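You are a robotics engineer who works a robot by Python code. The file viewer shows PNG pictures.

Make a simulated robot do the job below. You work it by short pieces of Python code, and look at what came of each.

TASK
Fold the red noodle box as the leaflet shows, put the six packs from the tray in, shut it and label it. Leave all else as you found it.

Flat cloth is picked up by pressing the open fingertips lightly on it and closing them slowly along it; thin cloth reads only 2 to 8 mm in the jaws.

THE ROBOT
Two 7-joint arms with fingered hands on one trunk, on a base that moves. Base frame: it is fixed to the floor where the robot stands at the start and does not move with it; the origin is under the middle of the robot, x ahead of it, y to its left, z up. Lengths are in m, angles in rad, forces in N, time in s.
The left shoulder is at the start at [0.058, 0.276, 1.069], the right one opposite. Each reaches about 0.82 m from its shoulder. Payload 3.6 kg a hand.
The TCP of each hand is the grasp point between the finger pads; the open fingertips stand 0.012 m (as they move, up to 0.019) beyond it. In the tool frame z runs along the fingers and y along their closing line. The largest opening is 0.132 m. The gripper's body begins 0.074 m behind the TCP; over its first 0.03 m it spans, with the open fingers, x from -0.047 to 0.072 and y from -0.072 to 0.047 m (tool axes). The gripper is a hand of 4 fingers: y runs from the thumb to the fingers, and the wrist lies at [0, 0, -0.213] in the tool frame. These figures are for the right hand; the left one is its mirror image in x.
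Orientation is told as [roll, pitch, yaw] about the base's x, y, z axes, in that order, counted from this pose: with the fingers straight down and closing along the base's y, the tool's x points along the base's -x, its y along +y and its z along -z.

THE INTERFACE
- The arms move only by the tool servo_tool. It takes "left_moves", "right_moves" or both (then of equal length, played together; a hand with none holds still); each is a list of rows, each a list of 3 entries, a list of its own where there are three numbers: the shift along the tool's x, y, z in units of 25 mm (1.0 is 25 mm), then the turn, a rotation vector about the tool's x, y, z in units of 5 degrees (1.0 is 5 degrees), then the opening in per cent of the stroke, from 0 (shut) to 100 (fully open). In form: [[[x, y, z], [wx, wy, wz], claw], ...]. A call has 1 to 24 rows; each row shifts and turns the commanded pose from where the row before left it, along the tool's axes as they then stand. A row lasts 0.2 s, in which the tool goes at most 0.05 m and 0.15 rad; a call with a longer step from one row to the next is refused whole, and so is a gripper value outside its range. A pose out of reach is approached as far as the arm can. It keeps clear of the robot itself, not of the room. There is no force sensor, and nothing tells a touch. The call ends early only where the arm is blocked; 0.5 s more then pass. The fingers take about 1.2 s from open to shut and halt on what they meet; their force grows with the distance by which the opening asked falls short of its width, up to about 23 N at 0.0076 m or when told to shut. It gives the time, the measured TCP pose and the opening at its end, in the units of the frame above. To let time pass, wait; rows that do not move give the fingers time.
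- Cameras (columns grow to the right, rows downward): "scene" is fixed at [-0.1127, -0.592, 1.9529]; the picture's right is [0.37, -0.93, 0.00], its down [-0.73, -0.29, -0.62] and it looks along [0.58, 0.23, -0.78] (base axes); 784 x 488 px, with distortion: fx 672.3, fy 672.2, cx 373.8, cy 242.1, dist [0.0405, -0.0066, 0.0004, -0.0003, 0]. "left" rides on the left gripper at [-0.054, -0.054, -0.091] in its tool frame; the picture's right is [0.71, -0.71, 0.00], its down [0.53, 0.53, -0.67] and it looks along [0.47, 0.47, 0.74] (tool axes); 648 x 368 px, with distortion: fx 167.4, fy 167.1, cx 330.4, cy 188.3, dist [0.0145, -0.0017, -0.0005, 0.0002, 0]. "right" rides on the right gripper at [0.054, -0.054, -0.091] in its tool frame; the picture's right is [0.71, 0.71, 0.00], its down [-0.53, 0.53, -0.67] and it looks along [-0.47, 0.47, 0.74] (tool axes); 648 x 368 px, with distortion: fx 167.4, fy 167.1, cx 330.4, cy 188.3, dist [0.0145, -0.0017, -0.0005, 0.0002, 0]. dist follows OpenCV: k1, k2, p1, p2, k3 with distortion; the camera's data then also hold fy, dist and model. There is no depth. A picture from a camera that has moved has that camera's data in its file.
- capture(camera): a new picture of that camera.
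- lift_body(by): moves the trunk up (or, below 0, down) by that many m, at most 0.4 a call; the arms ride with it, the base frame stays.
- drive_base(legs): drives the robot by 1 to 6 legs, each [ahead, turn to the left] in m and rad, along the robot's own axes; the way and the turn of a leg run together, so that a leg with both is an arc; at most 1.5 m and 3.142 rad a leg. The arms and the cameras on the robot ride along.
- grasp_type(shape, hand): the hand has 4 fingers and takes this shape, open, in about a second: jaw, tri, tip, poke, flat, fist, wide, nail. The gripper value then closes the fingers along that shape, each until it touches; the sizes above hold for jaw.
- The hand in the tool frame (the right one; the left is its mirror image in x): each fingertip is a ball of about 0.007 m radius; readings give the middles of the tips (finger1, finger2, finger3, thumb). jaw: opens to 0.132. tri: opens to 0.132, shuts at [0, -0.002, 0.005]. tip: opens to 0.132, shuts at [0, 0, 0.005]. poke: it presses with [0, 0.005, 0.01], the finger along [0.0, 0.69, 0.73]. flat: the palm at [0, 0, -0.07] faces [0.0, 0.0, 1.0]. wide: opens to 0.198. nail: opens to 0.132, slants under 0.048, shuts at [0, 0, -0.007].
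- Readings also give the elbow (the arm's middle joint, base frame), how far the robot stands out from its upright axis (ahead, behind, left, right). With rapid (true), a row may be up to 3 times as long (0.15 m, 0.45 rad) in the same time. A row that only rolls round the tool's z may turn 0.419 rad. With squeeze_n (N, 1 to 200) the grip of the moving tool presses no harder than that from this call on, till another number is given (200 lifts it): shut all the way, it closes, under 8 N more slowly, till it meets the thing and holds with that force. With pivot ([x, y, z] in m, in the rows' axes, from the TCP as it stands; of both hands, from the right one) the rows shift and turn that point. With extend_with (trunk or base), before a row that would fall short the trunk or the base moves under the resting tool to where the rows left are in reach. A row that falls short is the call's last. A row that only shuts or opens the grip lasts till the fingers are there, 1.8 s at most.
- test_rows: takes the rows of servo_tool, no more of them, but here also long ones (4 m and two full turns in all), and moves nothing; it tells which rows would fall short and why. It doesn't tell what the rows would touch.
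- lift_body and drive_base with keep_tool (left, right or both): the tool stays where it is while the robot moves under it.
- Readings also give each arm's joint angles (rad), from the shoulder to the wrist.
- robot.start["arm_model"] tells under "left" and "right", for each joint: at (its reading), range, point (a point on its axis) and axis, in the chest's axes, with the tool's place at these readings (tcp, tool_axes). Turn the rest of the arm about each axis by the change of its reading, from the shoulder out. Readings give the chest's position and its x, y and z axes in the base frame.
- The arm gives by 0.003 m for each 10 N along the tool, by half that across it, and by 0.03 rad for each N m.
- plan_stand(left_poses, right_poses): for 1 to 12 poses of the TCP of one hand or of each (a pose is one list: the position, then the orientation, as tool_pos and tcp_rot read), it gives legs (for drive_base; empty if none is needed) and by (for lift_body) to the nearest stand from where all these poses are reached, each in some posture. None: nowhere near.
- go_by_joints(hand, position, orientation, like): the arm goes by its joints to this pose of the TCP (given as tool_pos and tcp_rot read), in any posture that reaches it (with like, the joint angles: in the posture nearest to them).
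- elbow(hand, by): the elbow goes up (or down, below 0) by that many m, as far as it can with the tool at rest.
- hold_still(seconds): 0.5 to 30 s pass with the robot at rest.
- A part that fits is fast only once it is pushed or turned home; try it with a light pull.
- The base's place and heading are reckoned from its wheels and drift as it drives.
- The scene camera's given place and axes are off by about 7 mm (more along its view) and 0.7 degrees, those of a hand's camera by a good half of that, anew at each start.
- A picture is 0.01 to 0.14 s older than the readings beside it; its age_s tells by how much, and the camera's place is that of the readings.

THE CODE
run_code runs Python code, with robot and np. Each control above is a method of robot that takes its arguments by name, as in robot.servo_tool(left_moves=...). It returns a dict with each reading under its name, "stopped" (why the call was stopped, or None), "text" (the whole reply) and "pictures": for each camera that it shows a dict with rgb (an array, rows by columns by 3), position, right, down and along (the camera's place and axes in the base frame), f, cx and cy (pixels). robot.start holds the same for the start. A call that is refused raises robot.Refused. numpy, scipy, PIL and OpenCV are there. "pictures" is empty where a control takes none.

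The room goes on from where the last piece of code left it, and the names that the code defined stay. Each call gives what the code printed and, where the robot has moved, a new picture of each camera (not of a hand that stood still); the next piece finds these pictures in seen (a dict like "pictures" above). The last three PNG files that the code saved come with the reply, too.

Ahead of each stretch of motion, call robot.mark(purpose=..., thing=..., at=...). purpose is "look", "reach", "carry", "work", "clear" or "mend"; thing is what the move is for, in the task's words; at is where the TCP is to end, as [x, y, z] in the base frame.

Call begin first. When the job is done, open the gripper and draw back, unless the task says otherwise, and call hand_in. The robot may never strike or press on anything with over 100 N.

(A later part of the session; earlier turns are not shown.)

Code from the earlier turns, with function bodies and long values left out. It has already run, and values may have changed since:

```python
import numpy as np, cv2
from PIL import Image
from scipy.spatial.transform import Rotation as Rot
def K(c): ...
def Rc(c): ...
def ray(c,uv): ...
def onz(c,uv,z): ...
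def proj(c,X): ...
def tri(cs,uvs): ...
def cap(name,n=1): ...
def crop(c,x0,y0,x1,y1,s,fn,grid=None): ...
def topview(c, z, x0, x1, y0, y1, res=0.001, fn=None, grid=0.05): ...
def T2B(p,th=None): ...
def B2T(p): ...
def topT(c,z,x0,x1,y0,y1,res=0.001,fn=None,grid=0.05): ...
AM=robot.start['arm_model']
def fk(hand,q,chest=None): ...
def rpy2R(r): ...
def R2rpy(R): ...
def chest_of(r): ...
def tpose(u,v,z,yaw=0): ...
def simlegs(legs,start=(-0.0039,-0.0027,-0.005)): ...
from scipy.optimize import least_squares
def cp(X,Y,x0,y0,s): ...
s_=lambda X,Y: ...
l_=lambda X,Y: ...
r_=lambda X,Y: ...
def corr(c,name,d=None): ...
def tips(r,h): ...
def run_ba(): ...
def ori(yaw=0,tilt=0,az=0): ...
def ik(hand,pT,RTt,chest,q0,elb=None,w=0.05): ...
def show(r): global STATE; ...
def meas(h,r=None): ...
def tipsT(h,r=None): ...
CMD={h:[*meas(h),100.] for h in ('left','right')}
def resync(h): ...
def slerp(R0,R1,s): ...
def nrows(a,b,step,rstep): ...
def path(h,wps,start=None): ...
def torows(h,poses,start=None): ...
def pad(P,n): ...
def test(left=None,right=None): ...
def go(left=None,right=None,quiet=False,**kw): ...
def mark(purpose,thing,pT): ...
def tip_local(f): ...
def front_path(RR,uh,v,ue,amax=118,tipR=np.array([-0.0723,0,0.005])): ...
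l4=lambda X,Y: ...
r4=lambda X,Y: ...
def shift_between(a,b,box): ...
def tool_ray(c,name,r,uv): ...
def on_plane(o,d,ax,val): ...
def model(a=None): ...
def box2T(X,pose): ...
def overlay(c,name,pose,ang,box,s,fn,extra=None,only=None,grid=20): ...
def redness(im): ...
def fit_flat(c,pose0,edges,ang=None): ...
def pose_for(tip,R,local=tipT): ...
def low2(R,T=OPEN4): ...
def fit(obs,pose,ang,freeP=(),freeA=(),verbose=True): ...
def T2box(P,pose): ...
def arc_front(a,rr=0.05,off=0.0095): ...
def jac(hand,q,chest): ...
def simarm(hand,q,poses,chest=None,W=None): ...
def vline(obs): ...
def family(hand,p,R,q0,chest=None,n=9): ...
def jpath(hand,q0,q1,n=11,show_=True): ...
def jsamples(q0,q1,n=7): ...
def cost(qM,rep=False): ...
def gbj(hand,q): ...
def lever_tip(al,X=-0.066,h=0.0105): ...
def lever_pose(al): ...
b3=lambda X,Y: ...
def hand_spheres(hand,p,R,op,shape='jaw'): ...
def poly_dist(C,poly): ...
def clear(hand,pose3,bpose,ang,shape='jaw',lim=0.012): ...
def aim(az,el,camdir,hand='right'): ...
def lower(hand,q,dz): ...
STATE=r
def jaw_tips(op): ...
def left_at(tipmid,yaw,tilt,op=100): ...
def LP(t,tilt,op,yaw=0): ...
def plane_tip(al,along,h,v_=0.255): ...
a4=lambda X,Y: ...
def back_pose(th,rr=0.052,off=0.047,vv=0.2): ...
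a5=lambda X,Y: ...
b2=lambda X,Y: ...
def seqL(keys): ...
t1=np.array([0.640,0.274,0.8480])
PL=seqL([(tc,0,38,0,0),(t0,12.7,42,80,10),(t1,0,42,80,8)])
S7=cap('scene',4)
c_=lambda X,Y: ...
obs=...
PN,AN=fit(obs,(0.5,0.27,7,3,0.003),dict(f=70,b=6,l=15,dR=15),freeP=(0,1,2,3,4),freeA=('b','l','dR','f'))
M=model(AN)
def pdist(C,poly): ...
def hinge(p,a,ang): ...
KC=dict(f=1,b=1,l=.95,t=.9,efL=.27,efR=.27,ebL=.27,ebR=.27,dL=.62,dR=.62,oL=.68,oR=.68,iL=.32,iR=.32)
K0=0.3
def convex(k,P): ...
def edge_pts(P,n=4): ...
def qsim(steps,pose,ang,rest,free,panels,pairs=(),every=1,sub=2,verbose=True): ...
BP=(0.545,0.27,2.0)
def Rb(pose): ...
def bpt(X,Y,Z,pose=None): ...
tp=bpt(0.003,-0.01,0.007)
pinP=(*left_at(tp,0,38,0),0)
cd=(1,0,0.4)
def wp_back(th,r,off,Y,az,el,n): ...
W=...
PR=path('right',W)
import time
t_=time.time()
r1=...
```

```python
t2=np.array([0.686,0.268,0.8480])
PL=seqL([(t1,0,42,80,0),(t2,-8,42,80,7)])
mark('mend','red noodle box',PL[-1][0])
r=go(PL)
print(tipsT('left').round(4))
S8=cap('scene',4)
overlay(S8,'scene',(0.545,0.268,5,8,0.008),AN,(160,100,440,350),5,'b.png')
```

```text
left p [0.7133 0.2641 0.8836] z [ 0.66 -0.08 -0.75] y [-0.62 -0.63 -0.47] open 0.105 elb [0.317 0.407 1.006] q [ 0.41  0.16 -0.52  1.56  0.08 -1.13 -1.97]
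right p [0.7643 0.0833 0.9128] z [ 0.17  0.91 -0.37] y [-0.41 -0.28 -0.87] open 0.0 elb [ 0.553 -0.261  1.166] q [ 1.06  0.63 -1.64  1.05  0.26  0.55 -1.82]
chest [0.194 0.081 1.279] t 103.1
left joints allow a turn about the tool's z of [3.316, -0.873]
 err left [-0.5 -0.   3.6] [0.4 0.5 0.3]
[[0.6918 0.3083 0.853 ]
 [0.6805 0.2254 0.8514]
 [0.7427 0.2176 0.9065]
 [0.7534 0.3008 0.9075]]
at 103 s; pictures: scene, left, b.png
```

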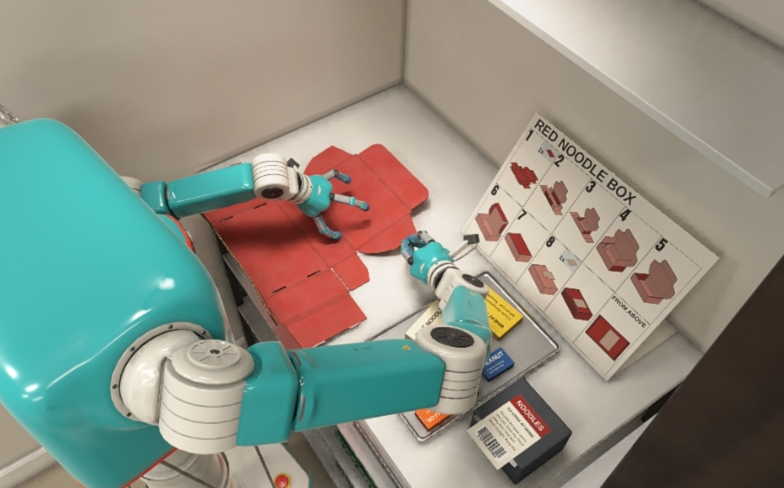

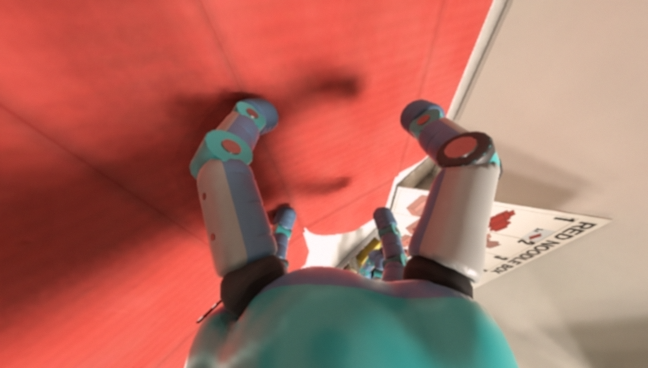

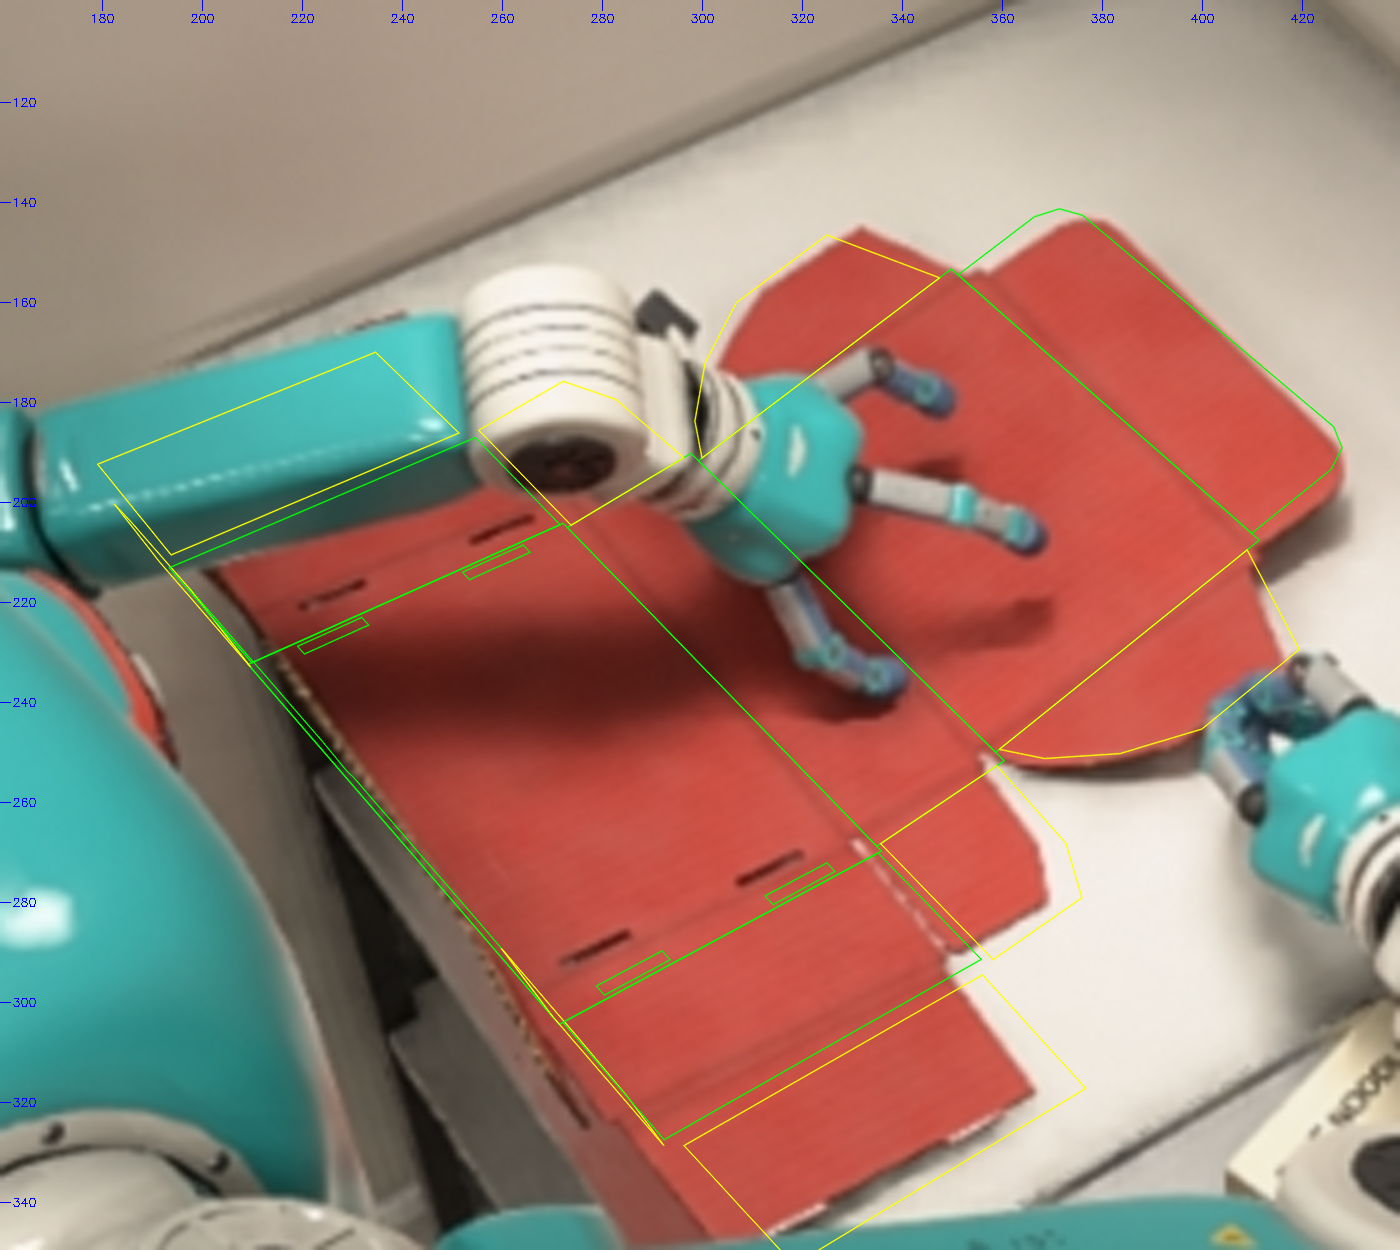

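```python
c_=lambda X,Y: cp(X,Y,160,100,5)
obs=[(S8,'scene','dL',4,c_(862,226)),(S8,'scene','l',2,c_(981,267)),(S8,'scene','l',1,c_(1257,563)),(S8,'scene','l',0,c_(982,752)),
(S8,'scene','ebR',2,c_(1049,903)),(S8,'scene','ebR',3,c_(1039,847)),(S8,'scene','ebR',1,c_(955,955)),(S8,'scene','ebR',0,c_(854,840)),
(S8,'scene','iR',2,c_(1035,1094)),(S8,'scene','sRa',2,c_(805,858)),(S8,'scene','sRa',3,c_(739,887)),(S8,'scene','sRb',3,c_(632,938)),(S8,'scene','sLb',2,c_(299,605)),(S8,'scene','sLa',2,c_(531,514)),
(S8,'scene','f',('e',1),c_(500,1005)),(S8,'scene','f',('e',4),c_(320,720))]
PN,AN=fit(obs,(0.545,0.28,1,8,0.008),AN,freeP=(0,1,2,3,4),freeA=('b','l','f'))
BP=(PN[0],PN[1],PN[2])
tp=bpt(0.003,0.005,0.007); pinP=(*left_at(tp,0,38,0),0)
def cdir(e): return (np.cos(np.radians(e)),0,np.sin(np.radians(e)))
def wp_back(th,r,off,Y,az,el,ce,n):
    t=np.radians(th); X=0.078+r*np.cos(t)+off*np.sin(t); Z=r*np.sin(t)-off*np.cos(t)
    return (bpt(X,Y,Z),aim(az+BP[2],el,cdir(ce)),0,n)
W=[(bpt(0.226,-0.185,0.03),aim(76,30,cdir(22)),0,3),(bpt(0.226,-0.165,0.024),aim(76,30,cdir(22)),0,2),(bpt(0.224,-0.145,0.025),aim(76,30,cdir(22)),0,2),(bpt(0.212,-0.125,0.045),aim(80,24,cdir(22)),0,3),(bpt(0.19,-0.10,0.05),aim(84,20,cdir(22)),0,3),
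 wp_back(65,0.068,0.046,-0.075,89,18,25,4),wp_back(90,0.052,0.048,-0.06,93,18,45,4),wp_back(112,0.052,0.048,-0.055,95,16,66,4),wp_back(134,0.052,0.047,-0.055,95,14,86,4)]
PR=path('right',W)
a1,r1,lg=qsim([[('right',P,'jaw'),('left',pinP,'jaw')] for P in PR],BP,dict(f=69,b=6,l=9,dR=9),dict(b=6,l=9,dR=9),['b','l','dR','ebR','t'],['b','l','dR','ebR','t'])
print(r1)
for P,(q,e) in list(zip(PR,simarm('right',STATE['right_joint angles'],PR)))[::2]: print(P[0].round(3),q.round(2),e.round(3),{k:v for k,v in clear('right',P,BP,{},lim=0.008).items() if k in('table','packs','oR','iR')})
test(None,PR)
```

```text
pose [0.5467 0.2832 0.3    7.2762 0.0092] {'b': 8.0, 'l': 10.3, 'f': 68.1} res 1.6
0 {'b': 6, 'l': 9, 'dR': 9, 'ebR': 0, 't': 0} []
1 {'b': 6, 'l': 9, 'dR': 9, 'ebR': 0, 't': 0} []
2 {'b': 6, 'l': 9, 'dR': 9, 'ebR': 0, 't': 0} []
3 {'b': 6, 'l': 9, 'dR': 14, 'ebR': 0, 't': 0} ['dR/r:f3']
4 {'b': 8, 'l': 11, 'dR': 20, 'ebR': 0, 't': 0} ['dR/r:f4']
5 {'b': 14, 'l': 12, 'dR': 18, 'ebR': 0, 't': 0} ['dR/r:f3']
6 {'b': 18, 'l': 14, 'dR': 17, 'ebR': 0, 't': 0} ['dR/r:f3']
7 {'b': 20, 'l': 15, 'dR': 20, 'ebR': 0, 't': 0} ['dR/r:f3']
8 {'b': 23, 'l': 17, 'dR': 21, 'ebR': 0, 't': 0} ['dR/r:f3']
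9 {'b': 27, 'l': 19, 'dR': 19, 'ebR': 0, 't': 0} ['dR/r:f3']
10 {'b': 31, 'l': 21, 'dR': 19, 'ebR': 0, 't': 0} ['dR/r:f3']
11 {'b': 36, 'l': 21, 'dR': 17, 'ebR': 0, 't': 0} ['dR/r:f3']
12 {'b': 41, 'l': 21, 'dR': 15, 'ebR': 0, 't': 0} ['dR/r:f3']
13 {'b': 47, 'l': 20, 'dR': 13, 'ebR': 0, 't': 0} ['dR/r:f3']
14 {'b': 54, 'l': 18, 'dR': 10, 'ebR': 0, 't': 0} ['l/r:f3', 'dR/r:f3']
15 {'b': 62, 'l': 15, 'dR': 9, 'ebR': 0, 't': 0} ['l/r:f3', 'dR/r:f3']
16 {'b': 69, 'l': 11, 'dR': 9, 'ebR': 0, 't': 0} ['b/r:f3', 'l/r:f3']
17 {'b': 75, 'l': 9, 'dR': 9, 'ebR': 0, 't': 0} ['b/r:f3', 'l/r:f3']
18 {'b': 80, 'l': 9, 'dR': 9, 'ebR': 0, 't': 0} ['b/r:f3', 'l/r:f3']
19 {'b': 84, 'l': 9, 'dR': 9, 'ebR': 0, 't': 0} ['b/r:f3', 'l/r:f3']
20 {'b': 89, 'l': 9, 'dR': 9, 'ebR': 0, 't': 0} ['b/r:f3', 'l/r:f3']
21 {'b': 94, 'l': 9, 'dR': 9, 'ebR': 0, 't': 0} ['b/r:f3']
22 {'b': 98, 'l': 9, 'dR': 9, 'ebR': 0, 't': 0} ['b/r:f3']
23 {'b': 102, 'l': 9, 'dR': 9, 'ebR': 0, 't': 0} ['b/r:f3']
24 {'b': 106, 'l': 9, 'dR': 9, 'ebR': 0, 't': 0} ['b/r:f3']
25 {'b': 112, 'l': 9, 'dR': 9, 'ebR': 0, 't': 0} ['b/r:f3']
26 {'b': 117, 'l': 9, 'dR': 9, 'ebR': 0, 't': 0} ['b/r:f3']
27 {'b': 122, 'l': 6, 'dR': 9, 'ebR': 0, 't': -1} ['b/r:f3', 't/l:wrist']
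28 {'b': 127, 'l': 0, 'dR': 9, 'ebR': 0, 't': -2} ['b/r:f3', 't/l:wrist']
{'b': np.float64(64.41896417011709), 'l': 9, 'dR': 9, 'ebR': 0.0, 't': 0.0}
[0.766 0.09  0.899] [ 1.07  0.59 -1.67  1.01  0.25  0.51 -1.8 ] [ 0.554 -0.249  1.164] {}
[0.774 0.099 0.872] [ 1.1   0.51 -1.73  0.93  0.24  0.44 -1.75] [ 0.556 -0.224  1.16 ] {'table': 'f2 7'}
[0.774 0.119 0.866] [ 1.1   0.44 -1.74  0.85  0.24  0.44 -1.74] [ 0.555 -0.204  1.153] {'table': 'f2 1'}
[0.771 0.139 0.867] [ 1.11  0.39 -1.74  0.82  0.24  0.42 -1.72] [ 0.554 -0.189  1.152] {'table': 'f2 2'}
[0.763 0.153 0.881] [ 1.09  0.38 -1.7   0.82  0.25  0.48 -1.75] [ 0.552 -0.188  1.148] {}
[0.752 0.168 0.889] [ 1.08  0.36 -1.66  0.81  0.25  0.54 -1.78] [ 0.549 -0.183  1.143] {}
[0.737 0.184 0.892] [ 1.06  0.33 -1.64  0.78  0.25  0.59 -1.8 ] [ 0.545 -0.174  1.136] {}
[0.716 0.197 0.888] [ 1.04  0.31 -1.64  0.8   0.24  0.6  -1.84] [ 0.542 -0.17   1.13 ] {}
[0.696 0.209 0.884] [ 1.03  0.29 -1.64  0.81  0.23  0.62 -1.87] [ 0.538 -0.165  1.124] {}
[0.684 0.216 0.889] [ 1.03  0.29 -1.62  0.84  0.17  0.61 -2.01] [ 0.538 -0.165  1.125] {}
[0.673 0.224 0.894] [ 1.03  0.29 -1.6   0.87  0.12  0.6  -2.14] [ 0.539 -0.165  1.127] {}
[0.662 0.226 0.901] [ 1.01  0.31 -1.56  0.94  0.06  0.58 -2.31] [ 0.538 -0.174  1.124] {}
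[0.65  0.229 0.908] [ 0.99  0.33 -1.52  1.   -0.    0.56 -2.48] [ 0.537 -0.182  1.121] {}
[0.636 0.229 0.91 ] [ 0.95  0.36 -1.47  1.08 -0.07  0.52 -2.65] [ 0.531 -0.193  1.112] {}
[0.623 0.229 0.912] [ 0.91  0.37 -1.43  1.14 -0.13  0.49 -2.81] [ 0.525 -0.202  1.104] {}
right 29 every row is in reach
right
at 103 s; pictures: scene
```

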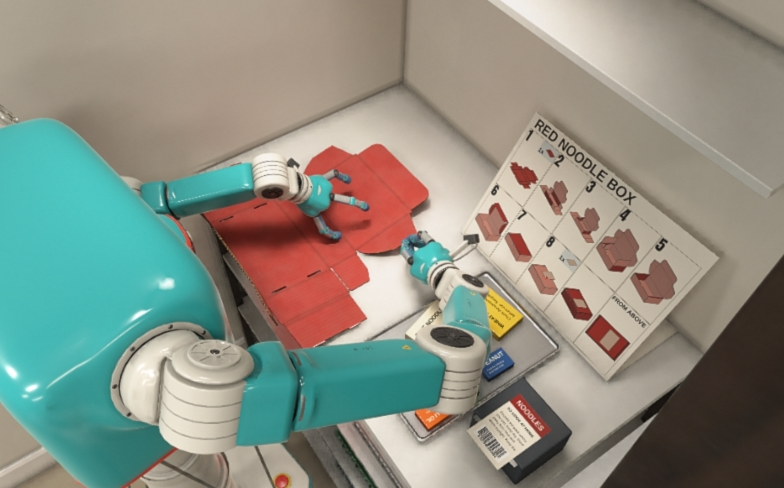

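```python
tp=bpt(0.003,0.005,0.0025)
PL=seqL([(t2,-8,42,80,0),(t2+[-0.01,0,0.022],-7,41,72,2),(tp+[0.012,0,0.03],0,38,0,7),(tp+[0,0,0.010],0,38,0,2),(tp,0,38,0,2)])
W0=[(bpt(0.228,-0.195,0.036),aim(76,30,cdir(22)),0,4)]
PR=[tuple(CMD['right'])]*9+path('right',W0)
print([clear('left',P,BP,dict(f=69,b=7,l=10),lim=0.004) for P in PL])
for q,e in simarm('left',STATE['left_joint angles'],PL)[::3]: print(q.round(2),e.round(3))
mark('reach','red noodle box',PL[-1][0])
r=go(PL,PR)
print(tipsT('left').round(4))
S9=cap('scene',4); R9=cap('right',3)
overlay(S9,'scene',BP,dict(f=69,b=7,l=10,dR=9),(160,100,440,350),5,'b.png')
overlay(R9,'right',BP,dict(f=69,b=7,l=10,dR=9),(160,0,480,368),3,'r.png')
```

```text
[{'b': 'f1 1', 'l': 'f1 1'}, {}, {}, {}, {}, {}, {}, {}, {}, {}, {'base': 'f1 4'}, {'base': 'f1 -1', 'table': 'f1 2'}, {'base': 'f1 -6', 'f': 'body 4', 'table': 'f1 -3'}]
[ 0.39  0.16 -0.52  1.59  0.08 -1.15 -1.96] [0.312 0.411 1.003]
[ 0.28  0.18 -0.53  1.78  0.03 -1.26 -1.92] [0.277 0.417 0.99 ]
[ 0.12  0.22 -0.57  1.96 -0.05 -1.33 -1.88] [0.225 0.423 0.977]
[-0.01  0.25 -0.6   2.06 -0.12 -1.32 -1.84] [0.179 0.426 0.973]
[-0.04  0.25 -0.62  2.02 -0.14 -1.25 -1.82] [0.169 0.426 0.973]
left p [0.5529 0.2881 0.8574] z [ 0.62 -0.   -0.78] y [-0.56 -0.7  -0.44] open 0.0 elb [0.172 0.428 0.972] q [-0.04  0.26 -0.62  2.05 -0.14 -1.27 -1.83]
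right p [0.7776 0.0882 0.8786] z [ 0.22  0.84 -0.5 ] y [-0.43 -0.38 -0.82] open 0.0 elb [ 0.558 -0.235  1.168] q [ 1.1   0.55 -1.72  0.98  0.23  0.42 -1.74]
chest [0.194 0.081 1.279] t 106.2
left joints allow a turn about the tool's z of [3.491, -1.047]
right joints allow a turn about the tool's z of [5.236, -1.92]
 err left [ 2.4 -0.2  5.6] [ 0.1 -0.5 -0.4]
 err right [ 1.9 -1.2  0.3] [-0.  -0.5 -0.4]
[[0.5522 0.292  0.851 ]
 [0.5527 0.2833 0.8515]
 [0.5611 0.2822 0.8541]
 [0.5602 0.2916 0.8545]]
at 106 s; pictures: scene, right, left, b.png, r.png
```

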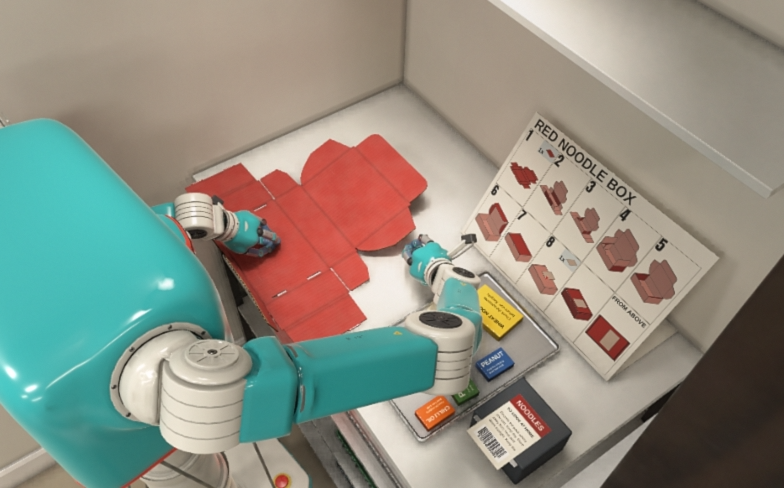

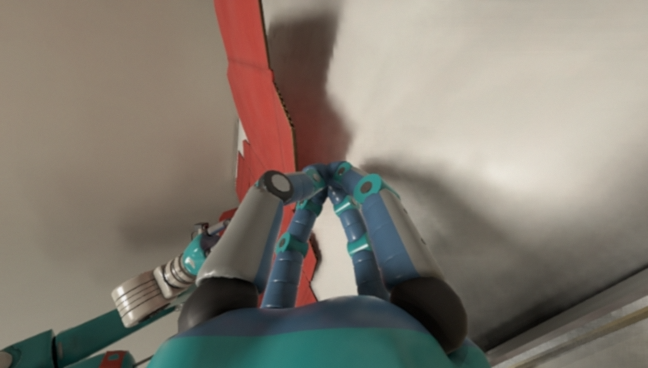

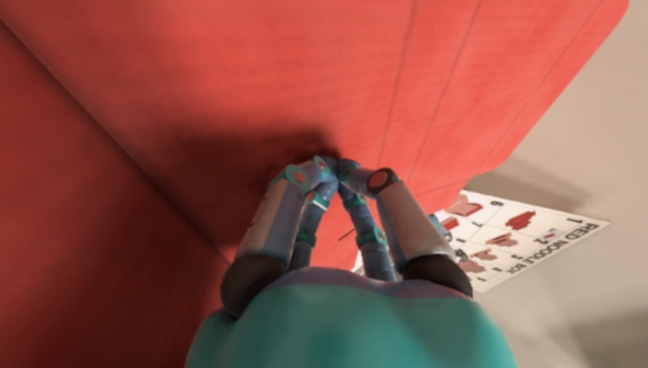

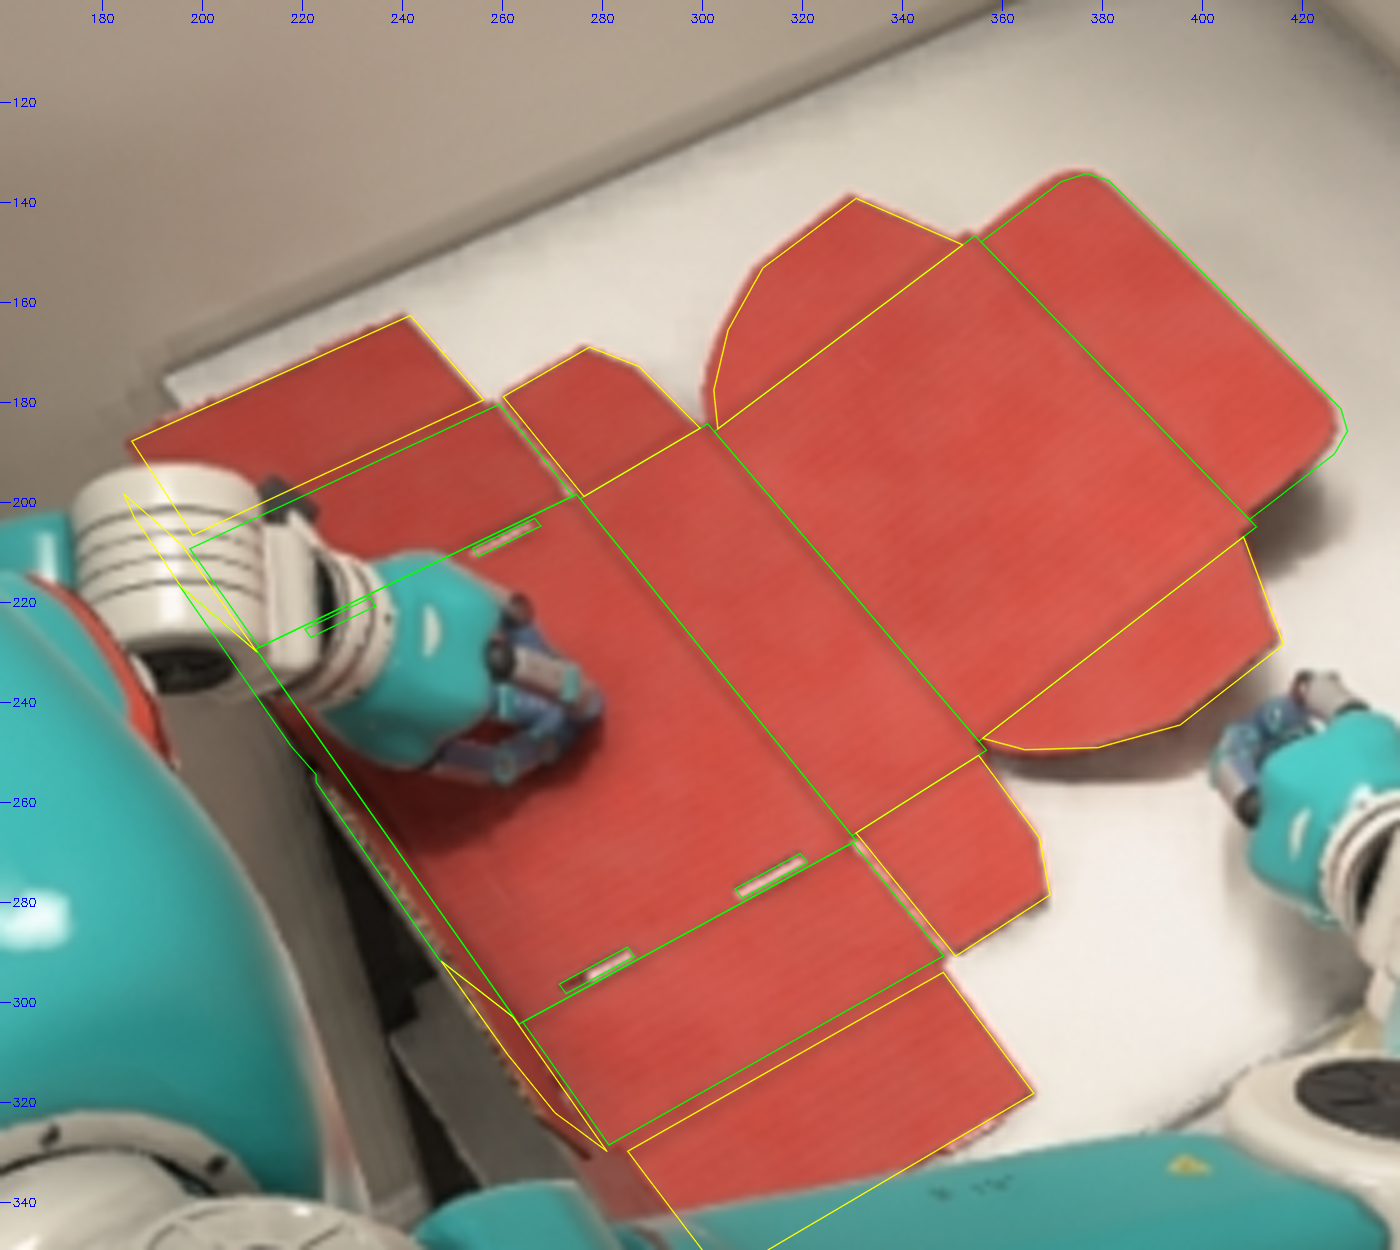

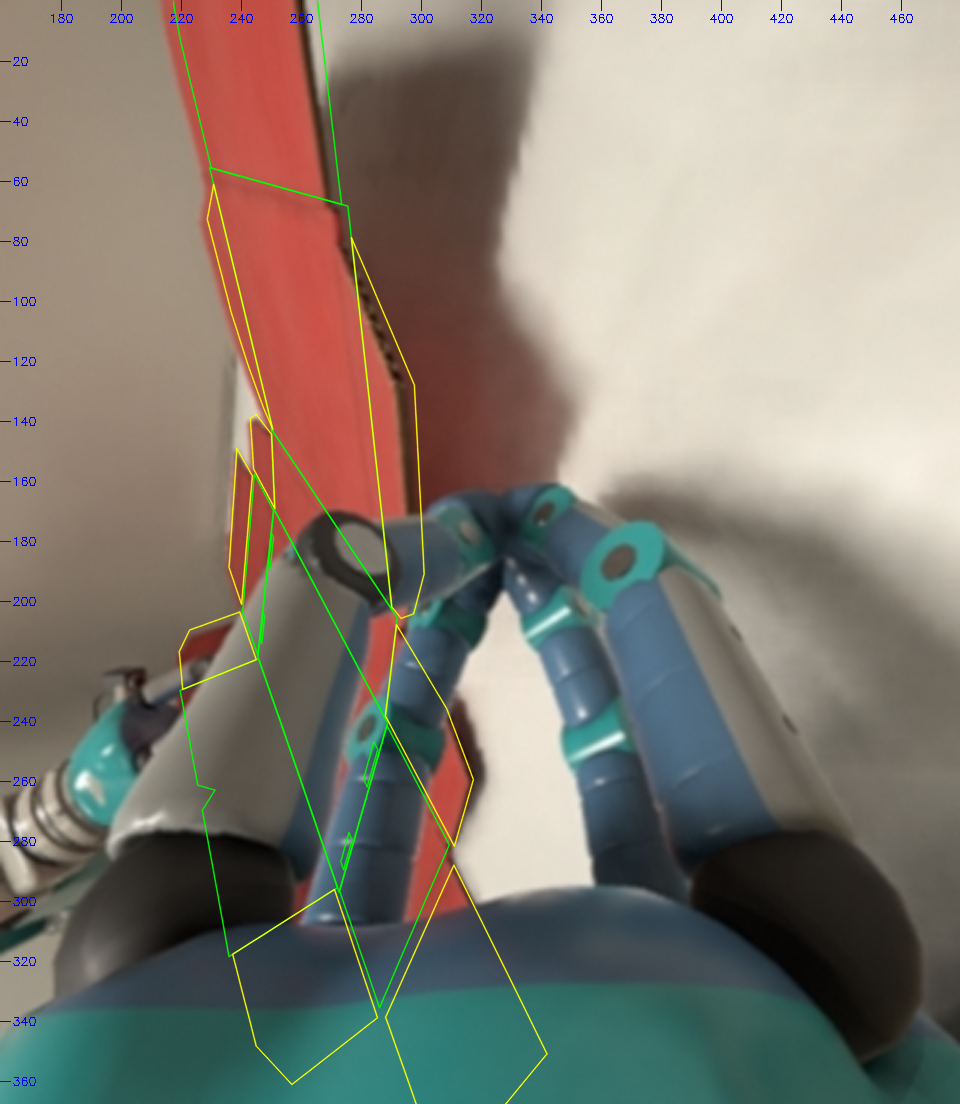

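```python
W=[(bpt(0.228,-0.168,0.026),aim(76,30,cdir(22)),0,2),(bpt(0.226,-0.147,0.027),aim(76,30,cdir(22)),0,2),(bpt(0.212,-0.125,0.045),aim(80,24,cdir(22)),0,3),(bpt(0.19,-0.10,0.05),aim(84,20,cdir(22)),0,3),
 wp_back(65,0.068,0.046,-0.075,89,18,24,4),wp_back(92,0.052,0.046,-0.06,93,18,42,4)]
PR=path('right',W)
mark('work','back wall of the red noodle box',PR[-1][0])
r=go(None,PR)
S10=cap('scene',4); R10=cap('right',3)
A10=dict(f=69,b=92,l=10,dR=9)
overlay(S10,'scene',BP,A10,(160,60,440,350),4,'b.png')
overlay(R10,'right',BP,A10,(60,0,560,368),2,'r.png')
```

```text
left p [0.55   0.2888 0.8562] z [ 0.62 -0.   -0.79] y [-0.56 -0.7  -0.44] open 0.0 elb [0.172 0.428 0.972] q [-0.04  0.26 -0.62  2.04 -0.14 -1.27 -1.83]
right p [0.6759 0.2207 0.8973] z [-0.05  0.95 -0.31] y [-0.07 -0.31 -0.95] open 0.0 elb [ 0.544 -0.174  1.131] q [ 1.04  0.32 -1.6   0.92  0.12  0.58 -2.09]
chest [0.195 0.08  1.279] t 110.4
right joints allow a turn about the tool's z of [5.585, -1.396]
 err right [ 6.7 -3.2  1.4] [ 0.1 -0.2 -0.5]
at 110 s; pictures: scene, right, b.png, r.png
```

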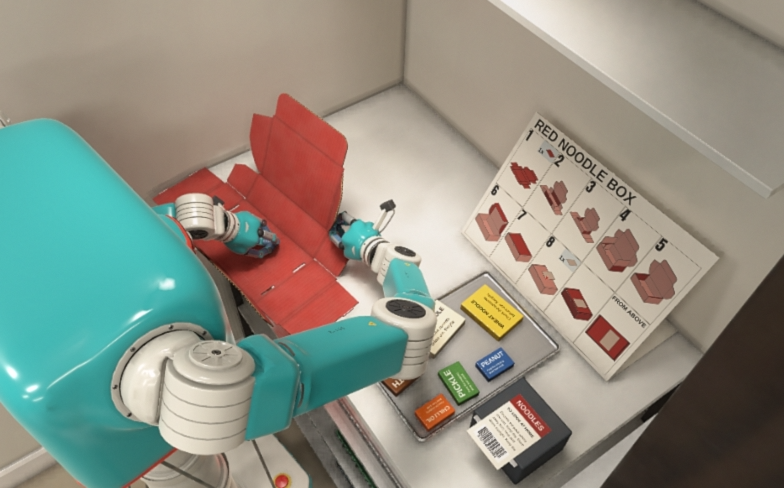

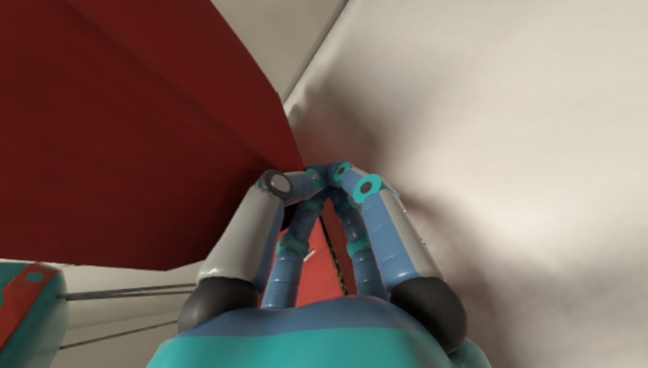

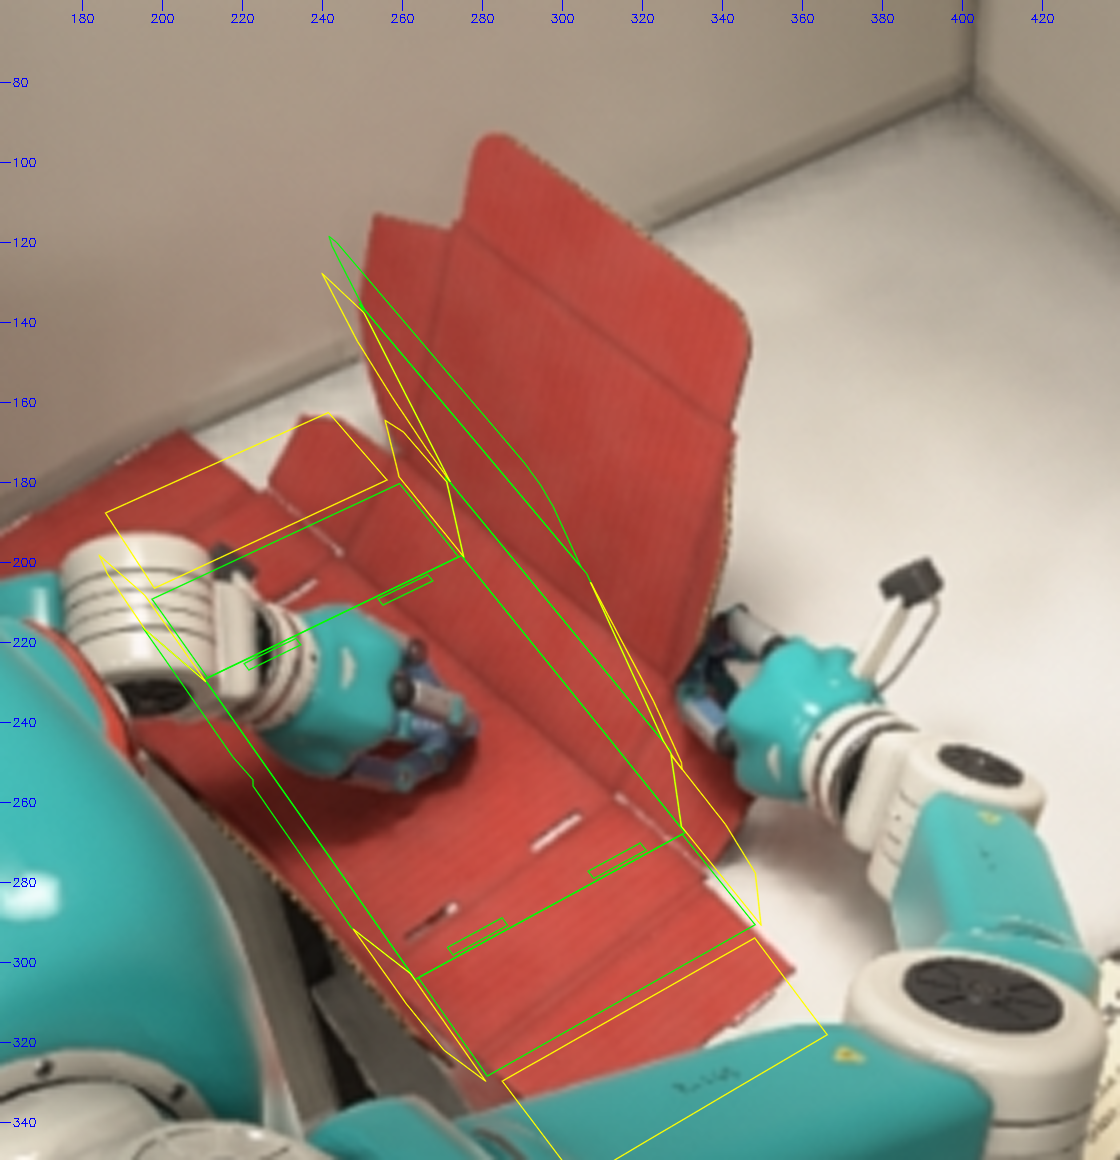

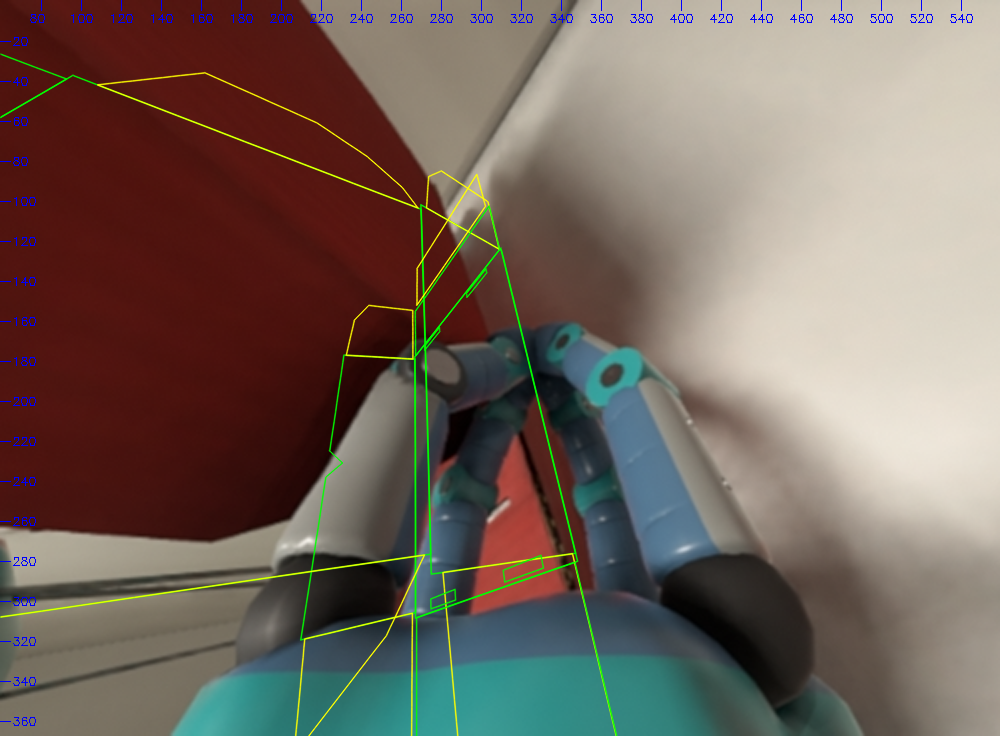

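```python
crop(S10,180,80,400,340,5,'a.png',grid=20)
Image.fromarray(R10['rgb']).resize((1296,736),Image.LANCZOS).save('r.png')
L10=cap('left',3); Image.fromarray(L10['rgb']).resize((1296,736),Image.LANCZOS).save('l.png')
```

```text
at 110 s; pictures: a.png, r.png, l.png
```

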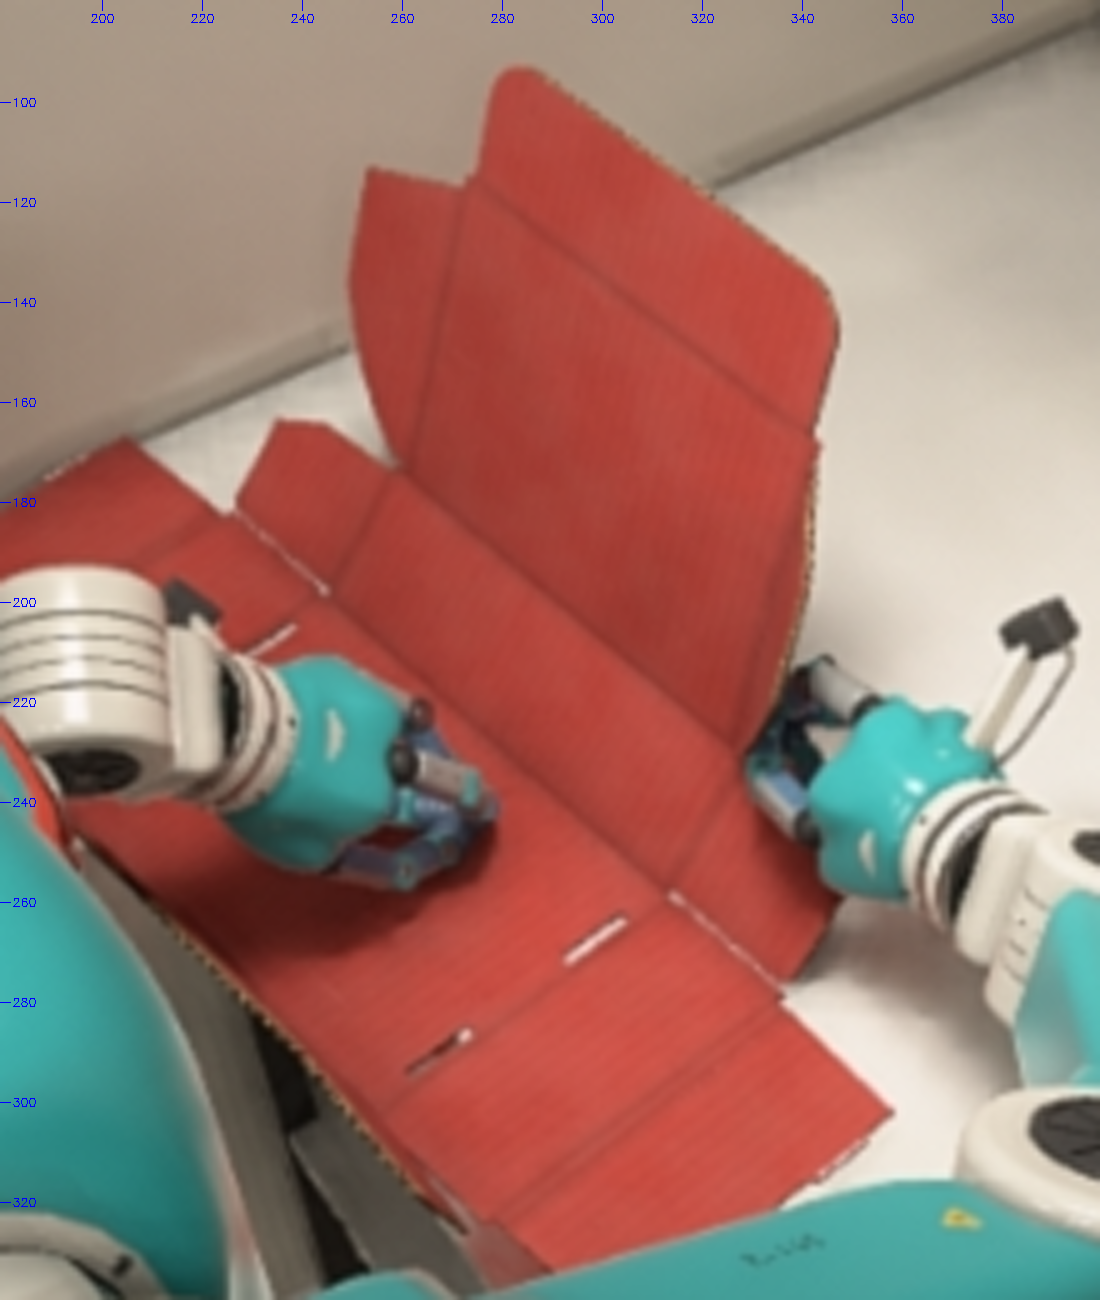

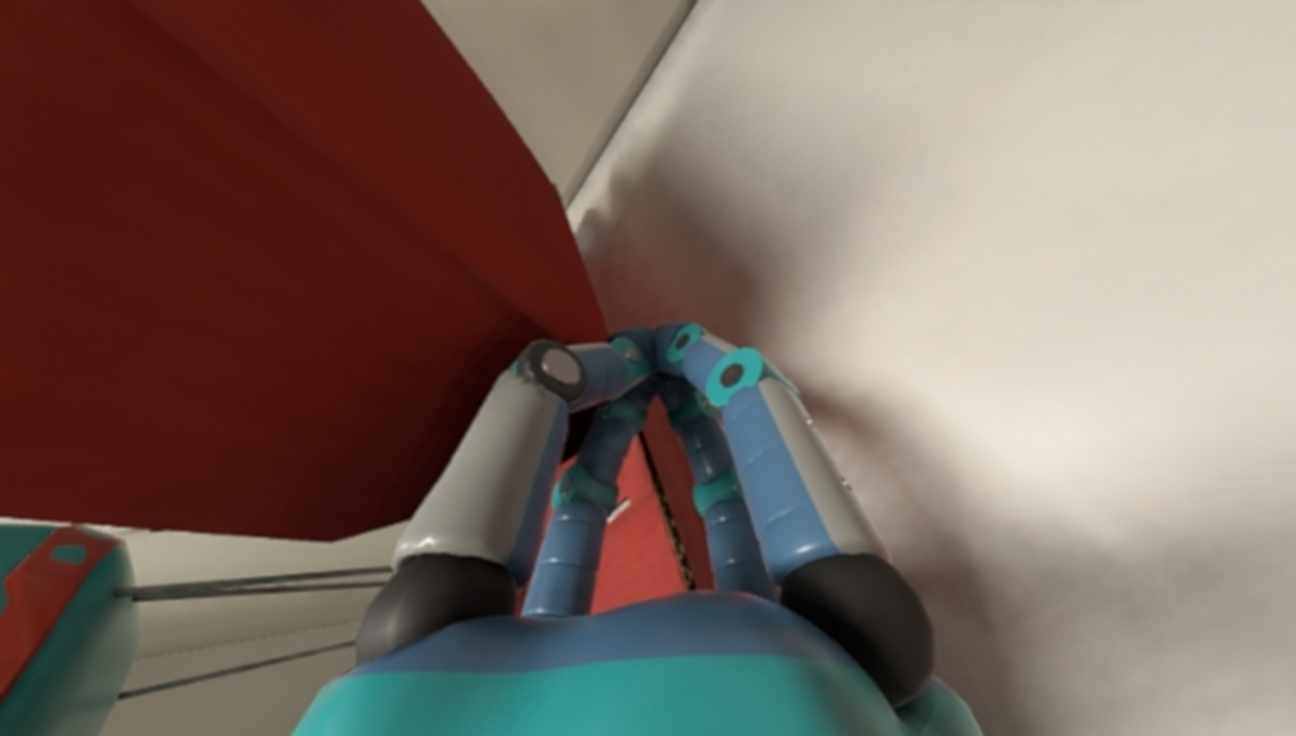

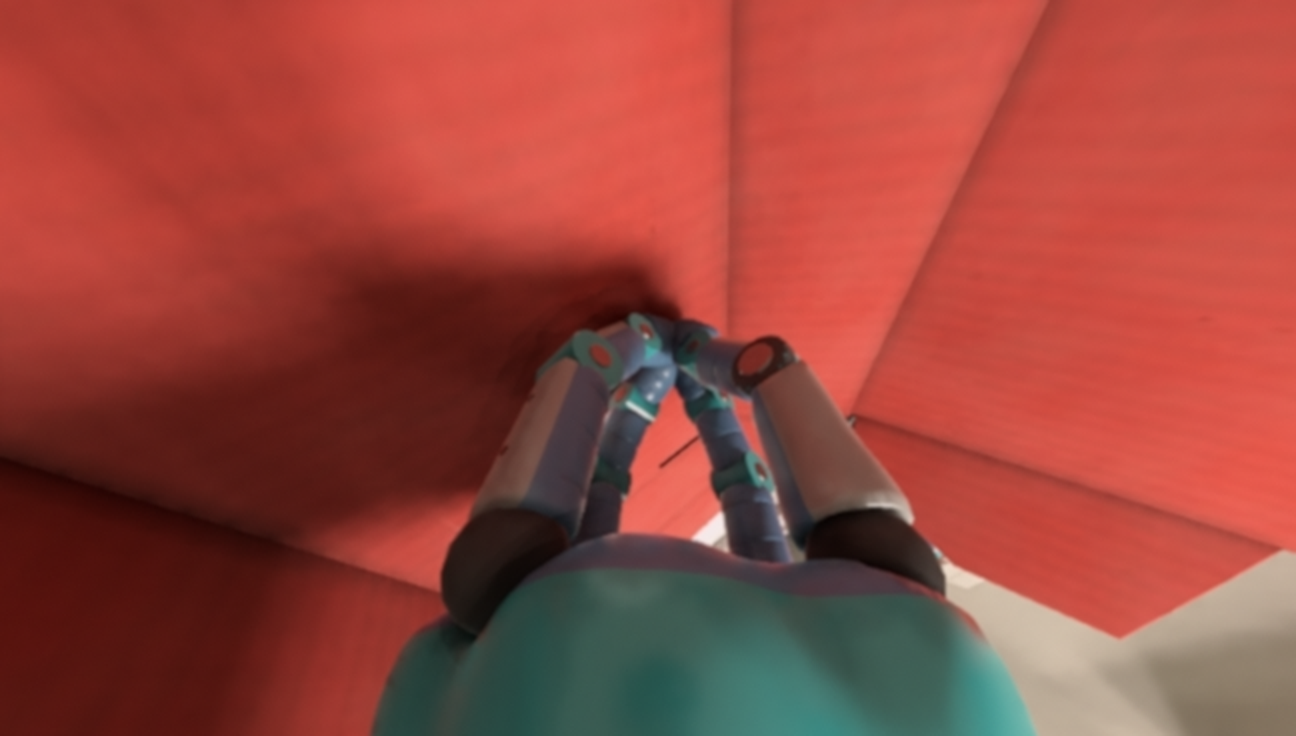

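```python
c_=lambda X,Y: cp(X,Y,180,80,5)
obs=[(S10,'scene','dL',4,c_(369,165)),(S10,'scene','l',2,c_(472,174)),(S10,'scene','l',1,c_(820,441)),(S10,'scene','l',0,c_(738,756)),
(S10,'scene','ebR',1,c_(790,981)),(S10,'scene','ebR',0,c_(671,889)),(S10,'scene','ebL',2,c_(278,417)),(S10,'scene','ebL',3,c_(325,423)),(S10,'scene','ebL',1,c_(236,499)),
(S10,'scene','iR',2,c_(895,1111)),(S10,'scene','iL',2,c_(126,436)),(S10,'scene','sRa',2,c_(629,921)),(S10,'scene','sRa',3,c_(568,965)),(S10,'scene','sRb',3,c_(474,1036)),(S10,'scene','sLa',2,c_(295,622)),
(S10,'scene','f',('e',1),c_(345,1105)),(S10,'scene','f',('e',4),c_(160,915)),
(R10,'right','dR',3,cp(335,541,0,0,2)),(L10,'left','dR',4,cp(1120,638,0,0,2))]
PN,AN=fit(obs,(0.52,0.30,11,0,0.0),dict(f=69,b=35,l=35,dR=20),freeP=(0,1,2),freeA=('b','l','f','dR','ebR'))
overlay(S10,'scene',PN,AN,(180,80,400,340),5,'a.png')
overlay(R10,'right',PN,AN,(60,0,560,368),2,'r.png')
pR,RR=meas('right'); print(T2box(pR,PN).round(3),T2box(tipsT('left'),PN).mean(0).round(3))
print(clear('right',(pR,RR,0),PN,AN,lim=0.015))
C,rad,nm=hand_spheres('right',pR,RR,0); Cb=T2box(C,PN)
for i in range(0,40): 
    if i%10 in(0,3,6,9): print(nm[i],Cb[i].round(3))
print(model(AN)['ebR'].round(3))
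```

```text
pose [0.5135 0.3089 9.6034 0.     0.    ] {'b': 45.2, 'l': 24.3, 'f': 70.5, 'dR': 39.0, 'ebR': -0.1} res 1.6
[ 0.145 -0.114  0.055] [ 0.036 -0.027  0.01 ]
{'b': 'f3 3', 'l': 'f3 -1', 'ebR': 'f3 5', 'dR': 'f3 -7'}
f1 [ 0.169 -0.191  0.076]
f1 [ 0.179 -0.149  0.062]
f1 [ 0.164 -0.125  0.056]
f1 [ 0.153 -0.11   0.053]
f2 [ 0.133 -0.196  0.047]
f2 [ 0.137 -0.155  0.029]
f2 [ 0.142 -0.128  0.039]
f2 [ 0.145 -0.111  0.047]
f3 [ 0.104 -0.181  0.081]
f3 [ 0.104 -0.138  0.068]
f3 [ 0.125 -0.12   0.059]
f3 [ 0.139 -0.108  0.054]
f4 [ 0.141 -0.176  0.11 ]
f4 [ 0.146 -0.132  0.101]
f4 [ 0.147 -0.117  0.077]
f4 [ 0.147 -0.107  0.06 ]
[[ 0.08  -0.113  0.001]
 [ 0.08  -0.187  0.001]
 [ 0.112 -0.187  0.034]
 [ 0.121 -0.162  0.043]
 [ 0.123 -0.113  0.045]]
at 110 s; pictures: a.png, r.png
```

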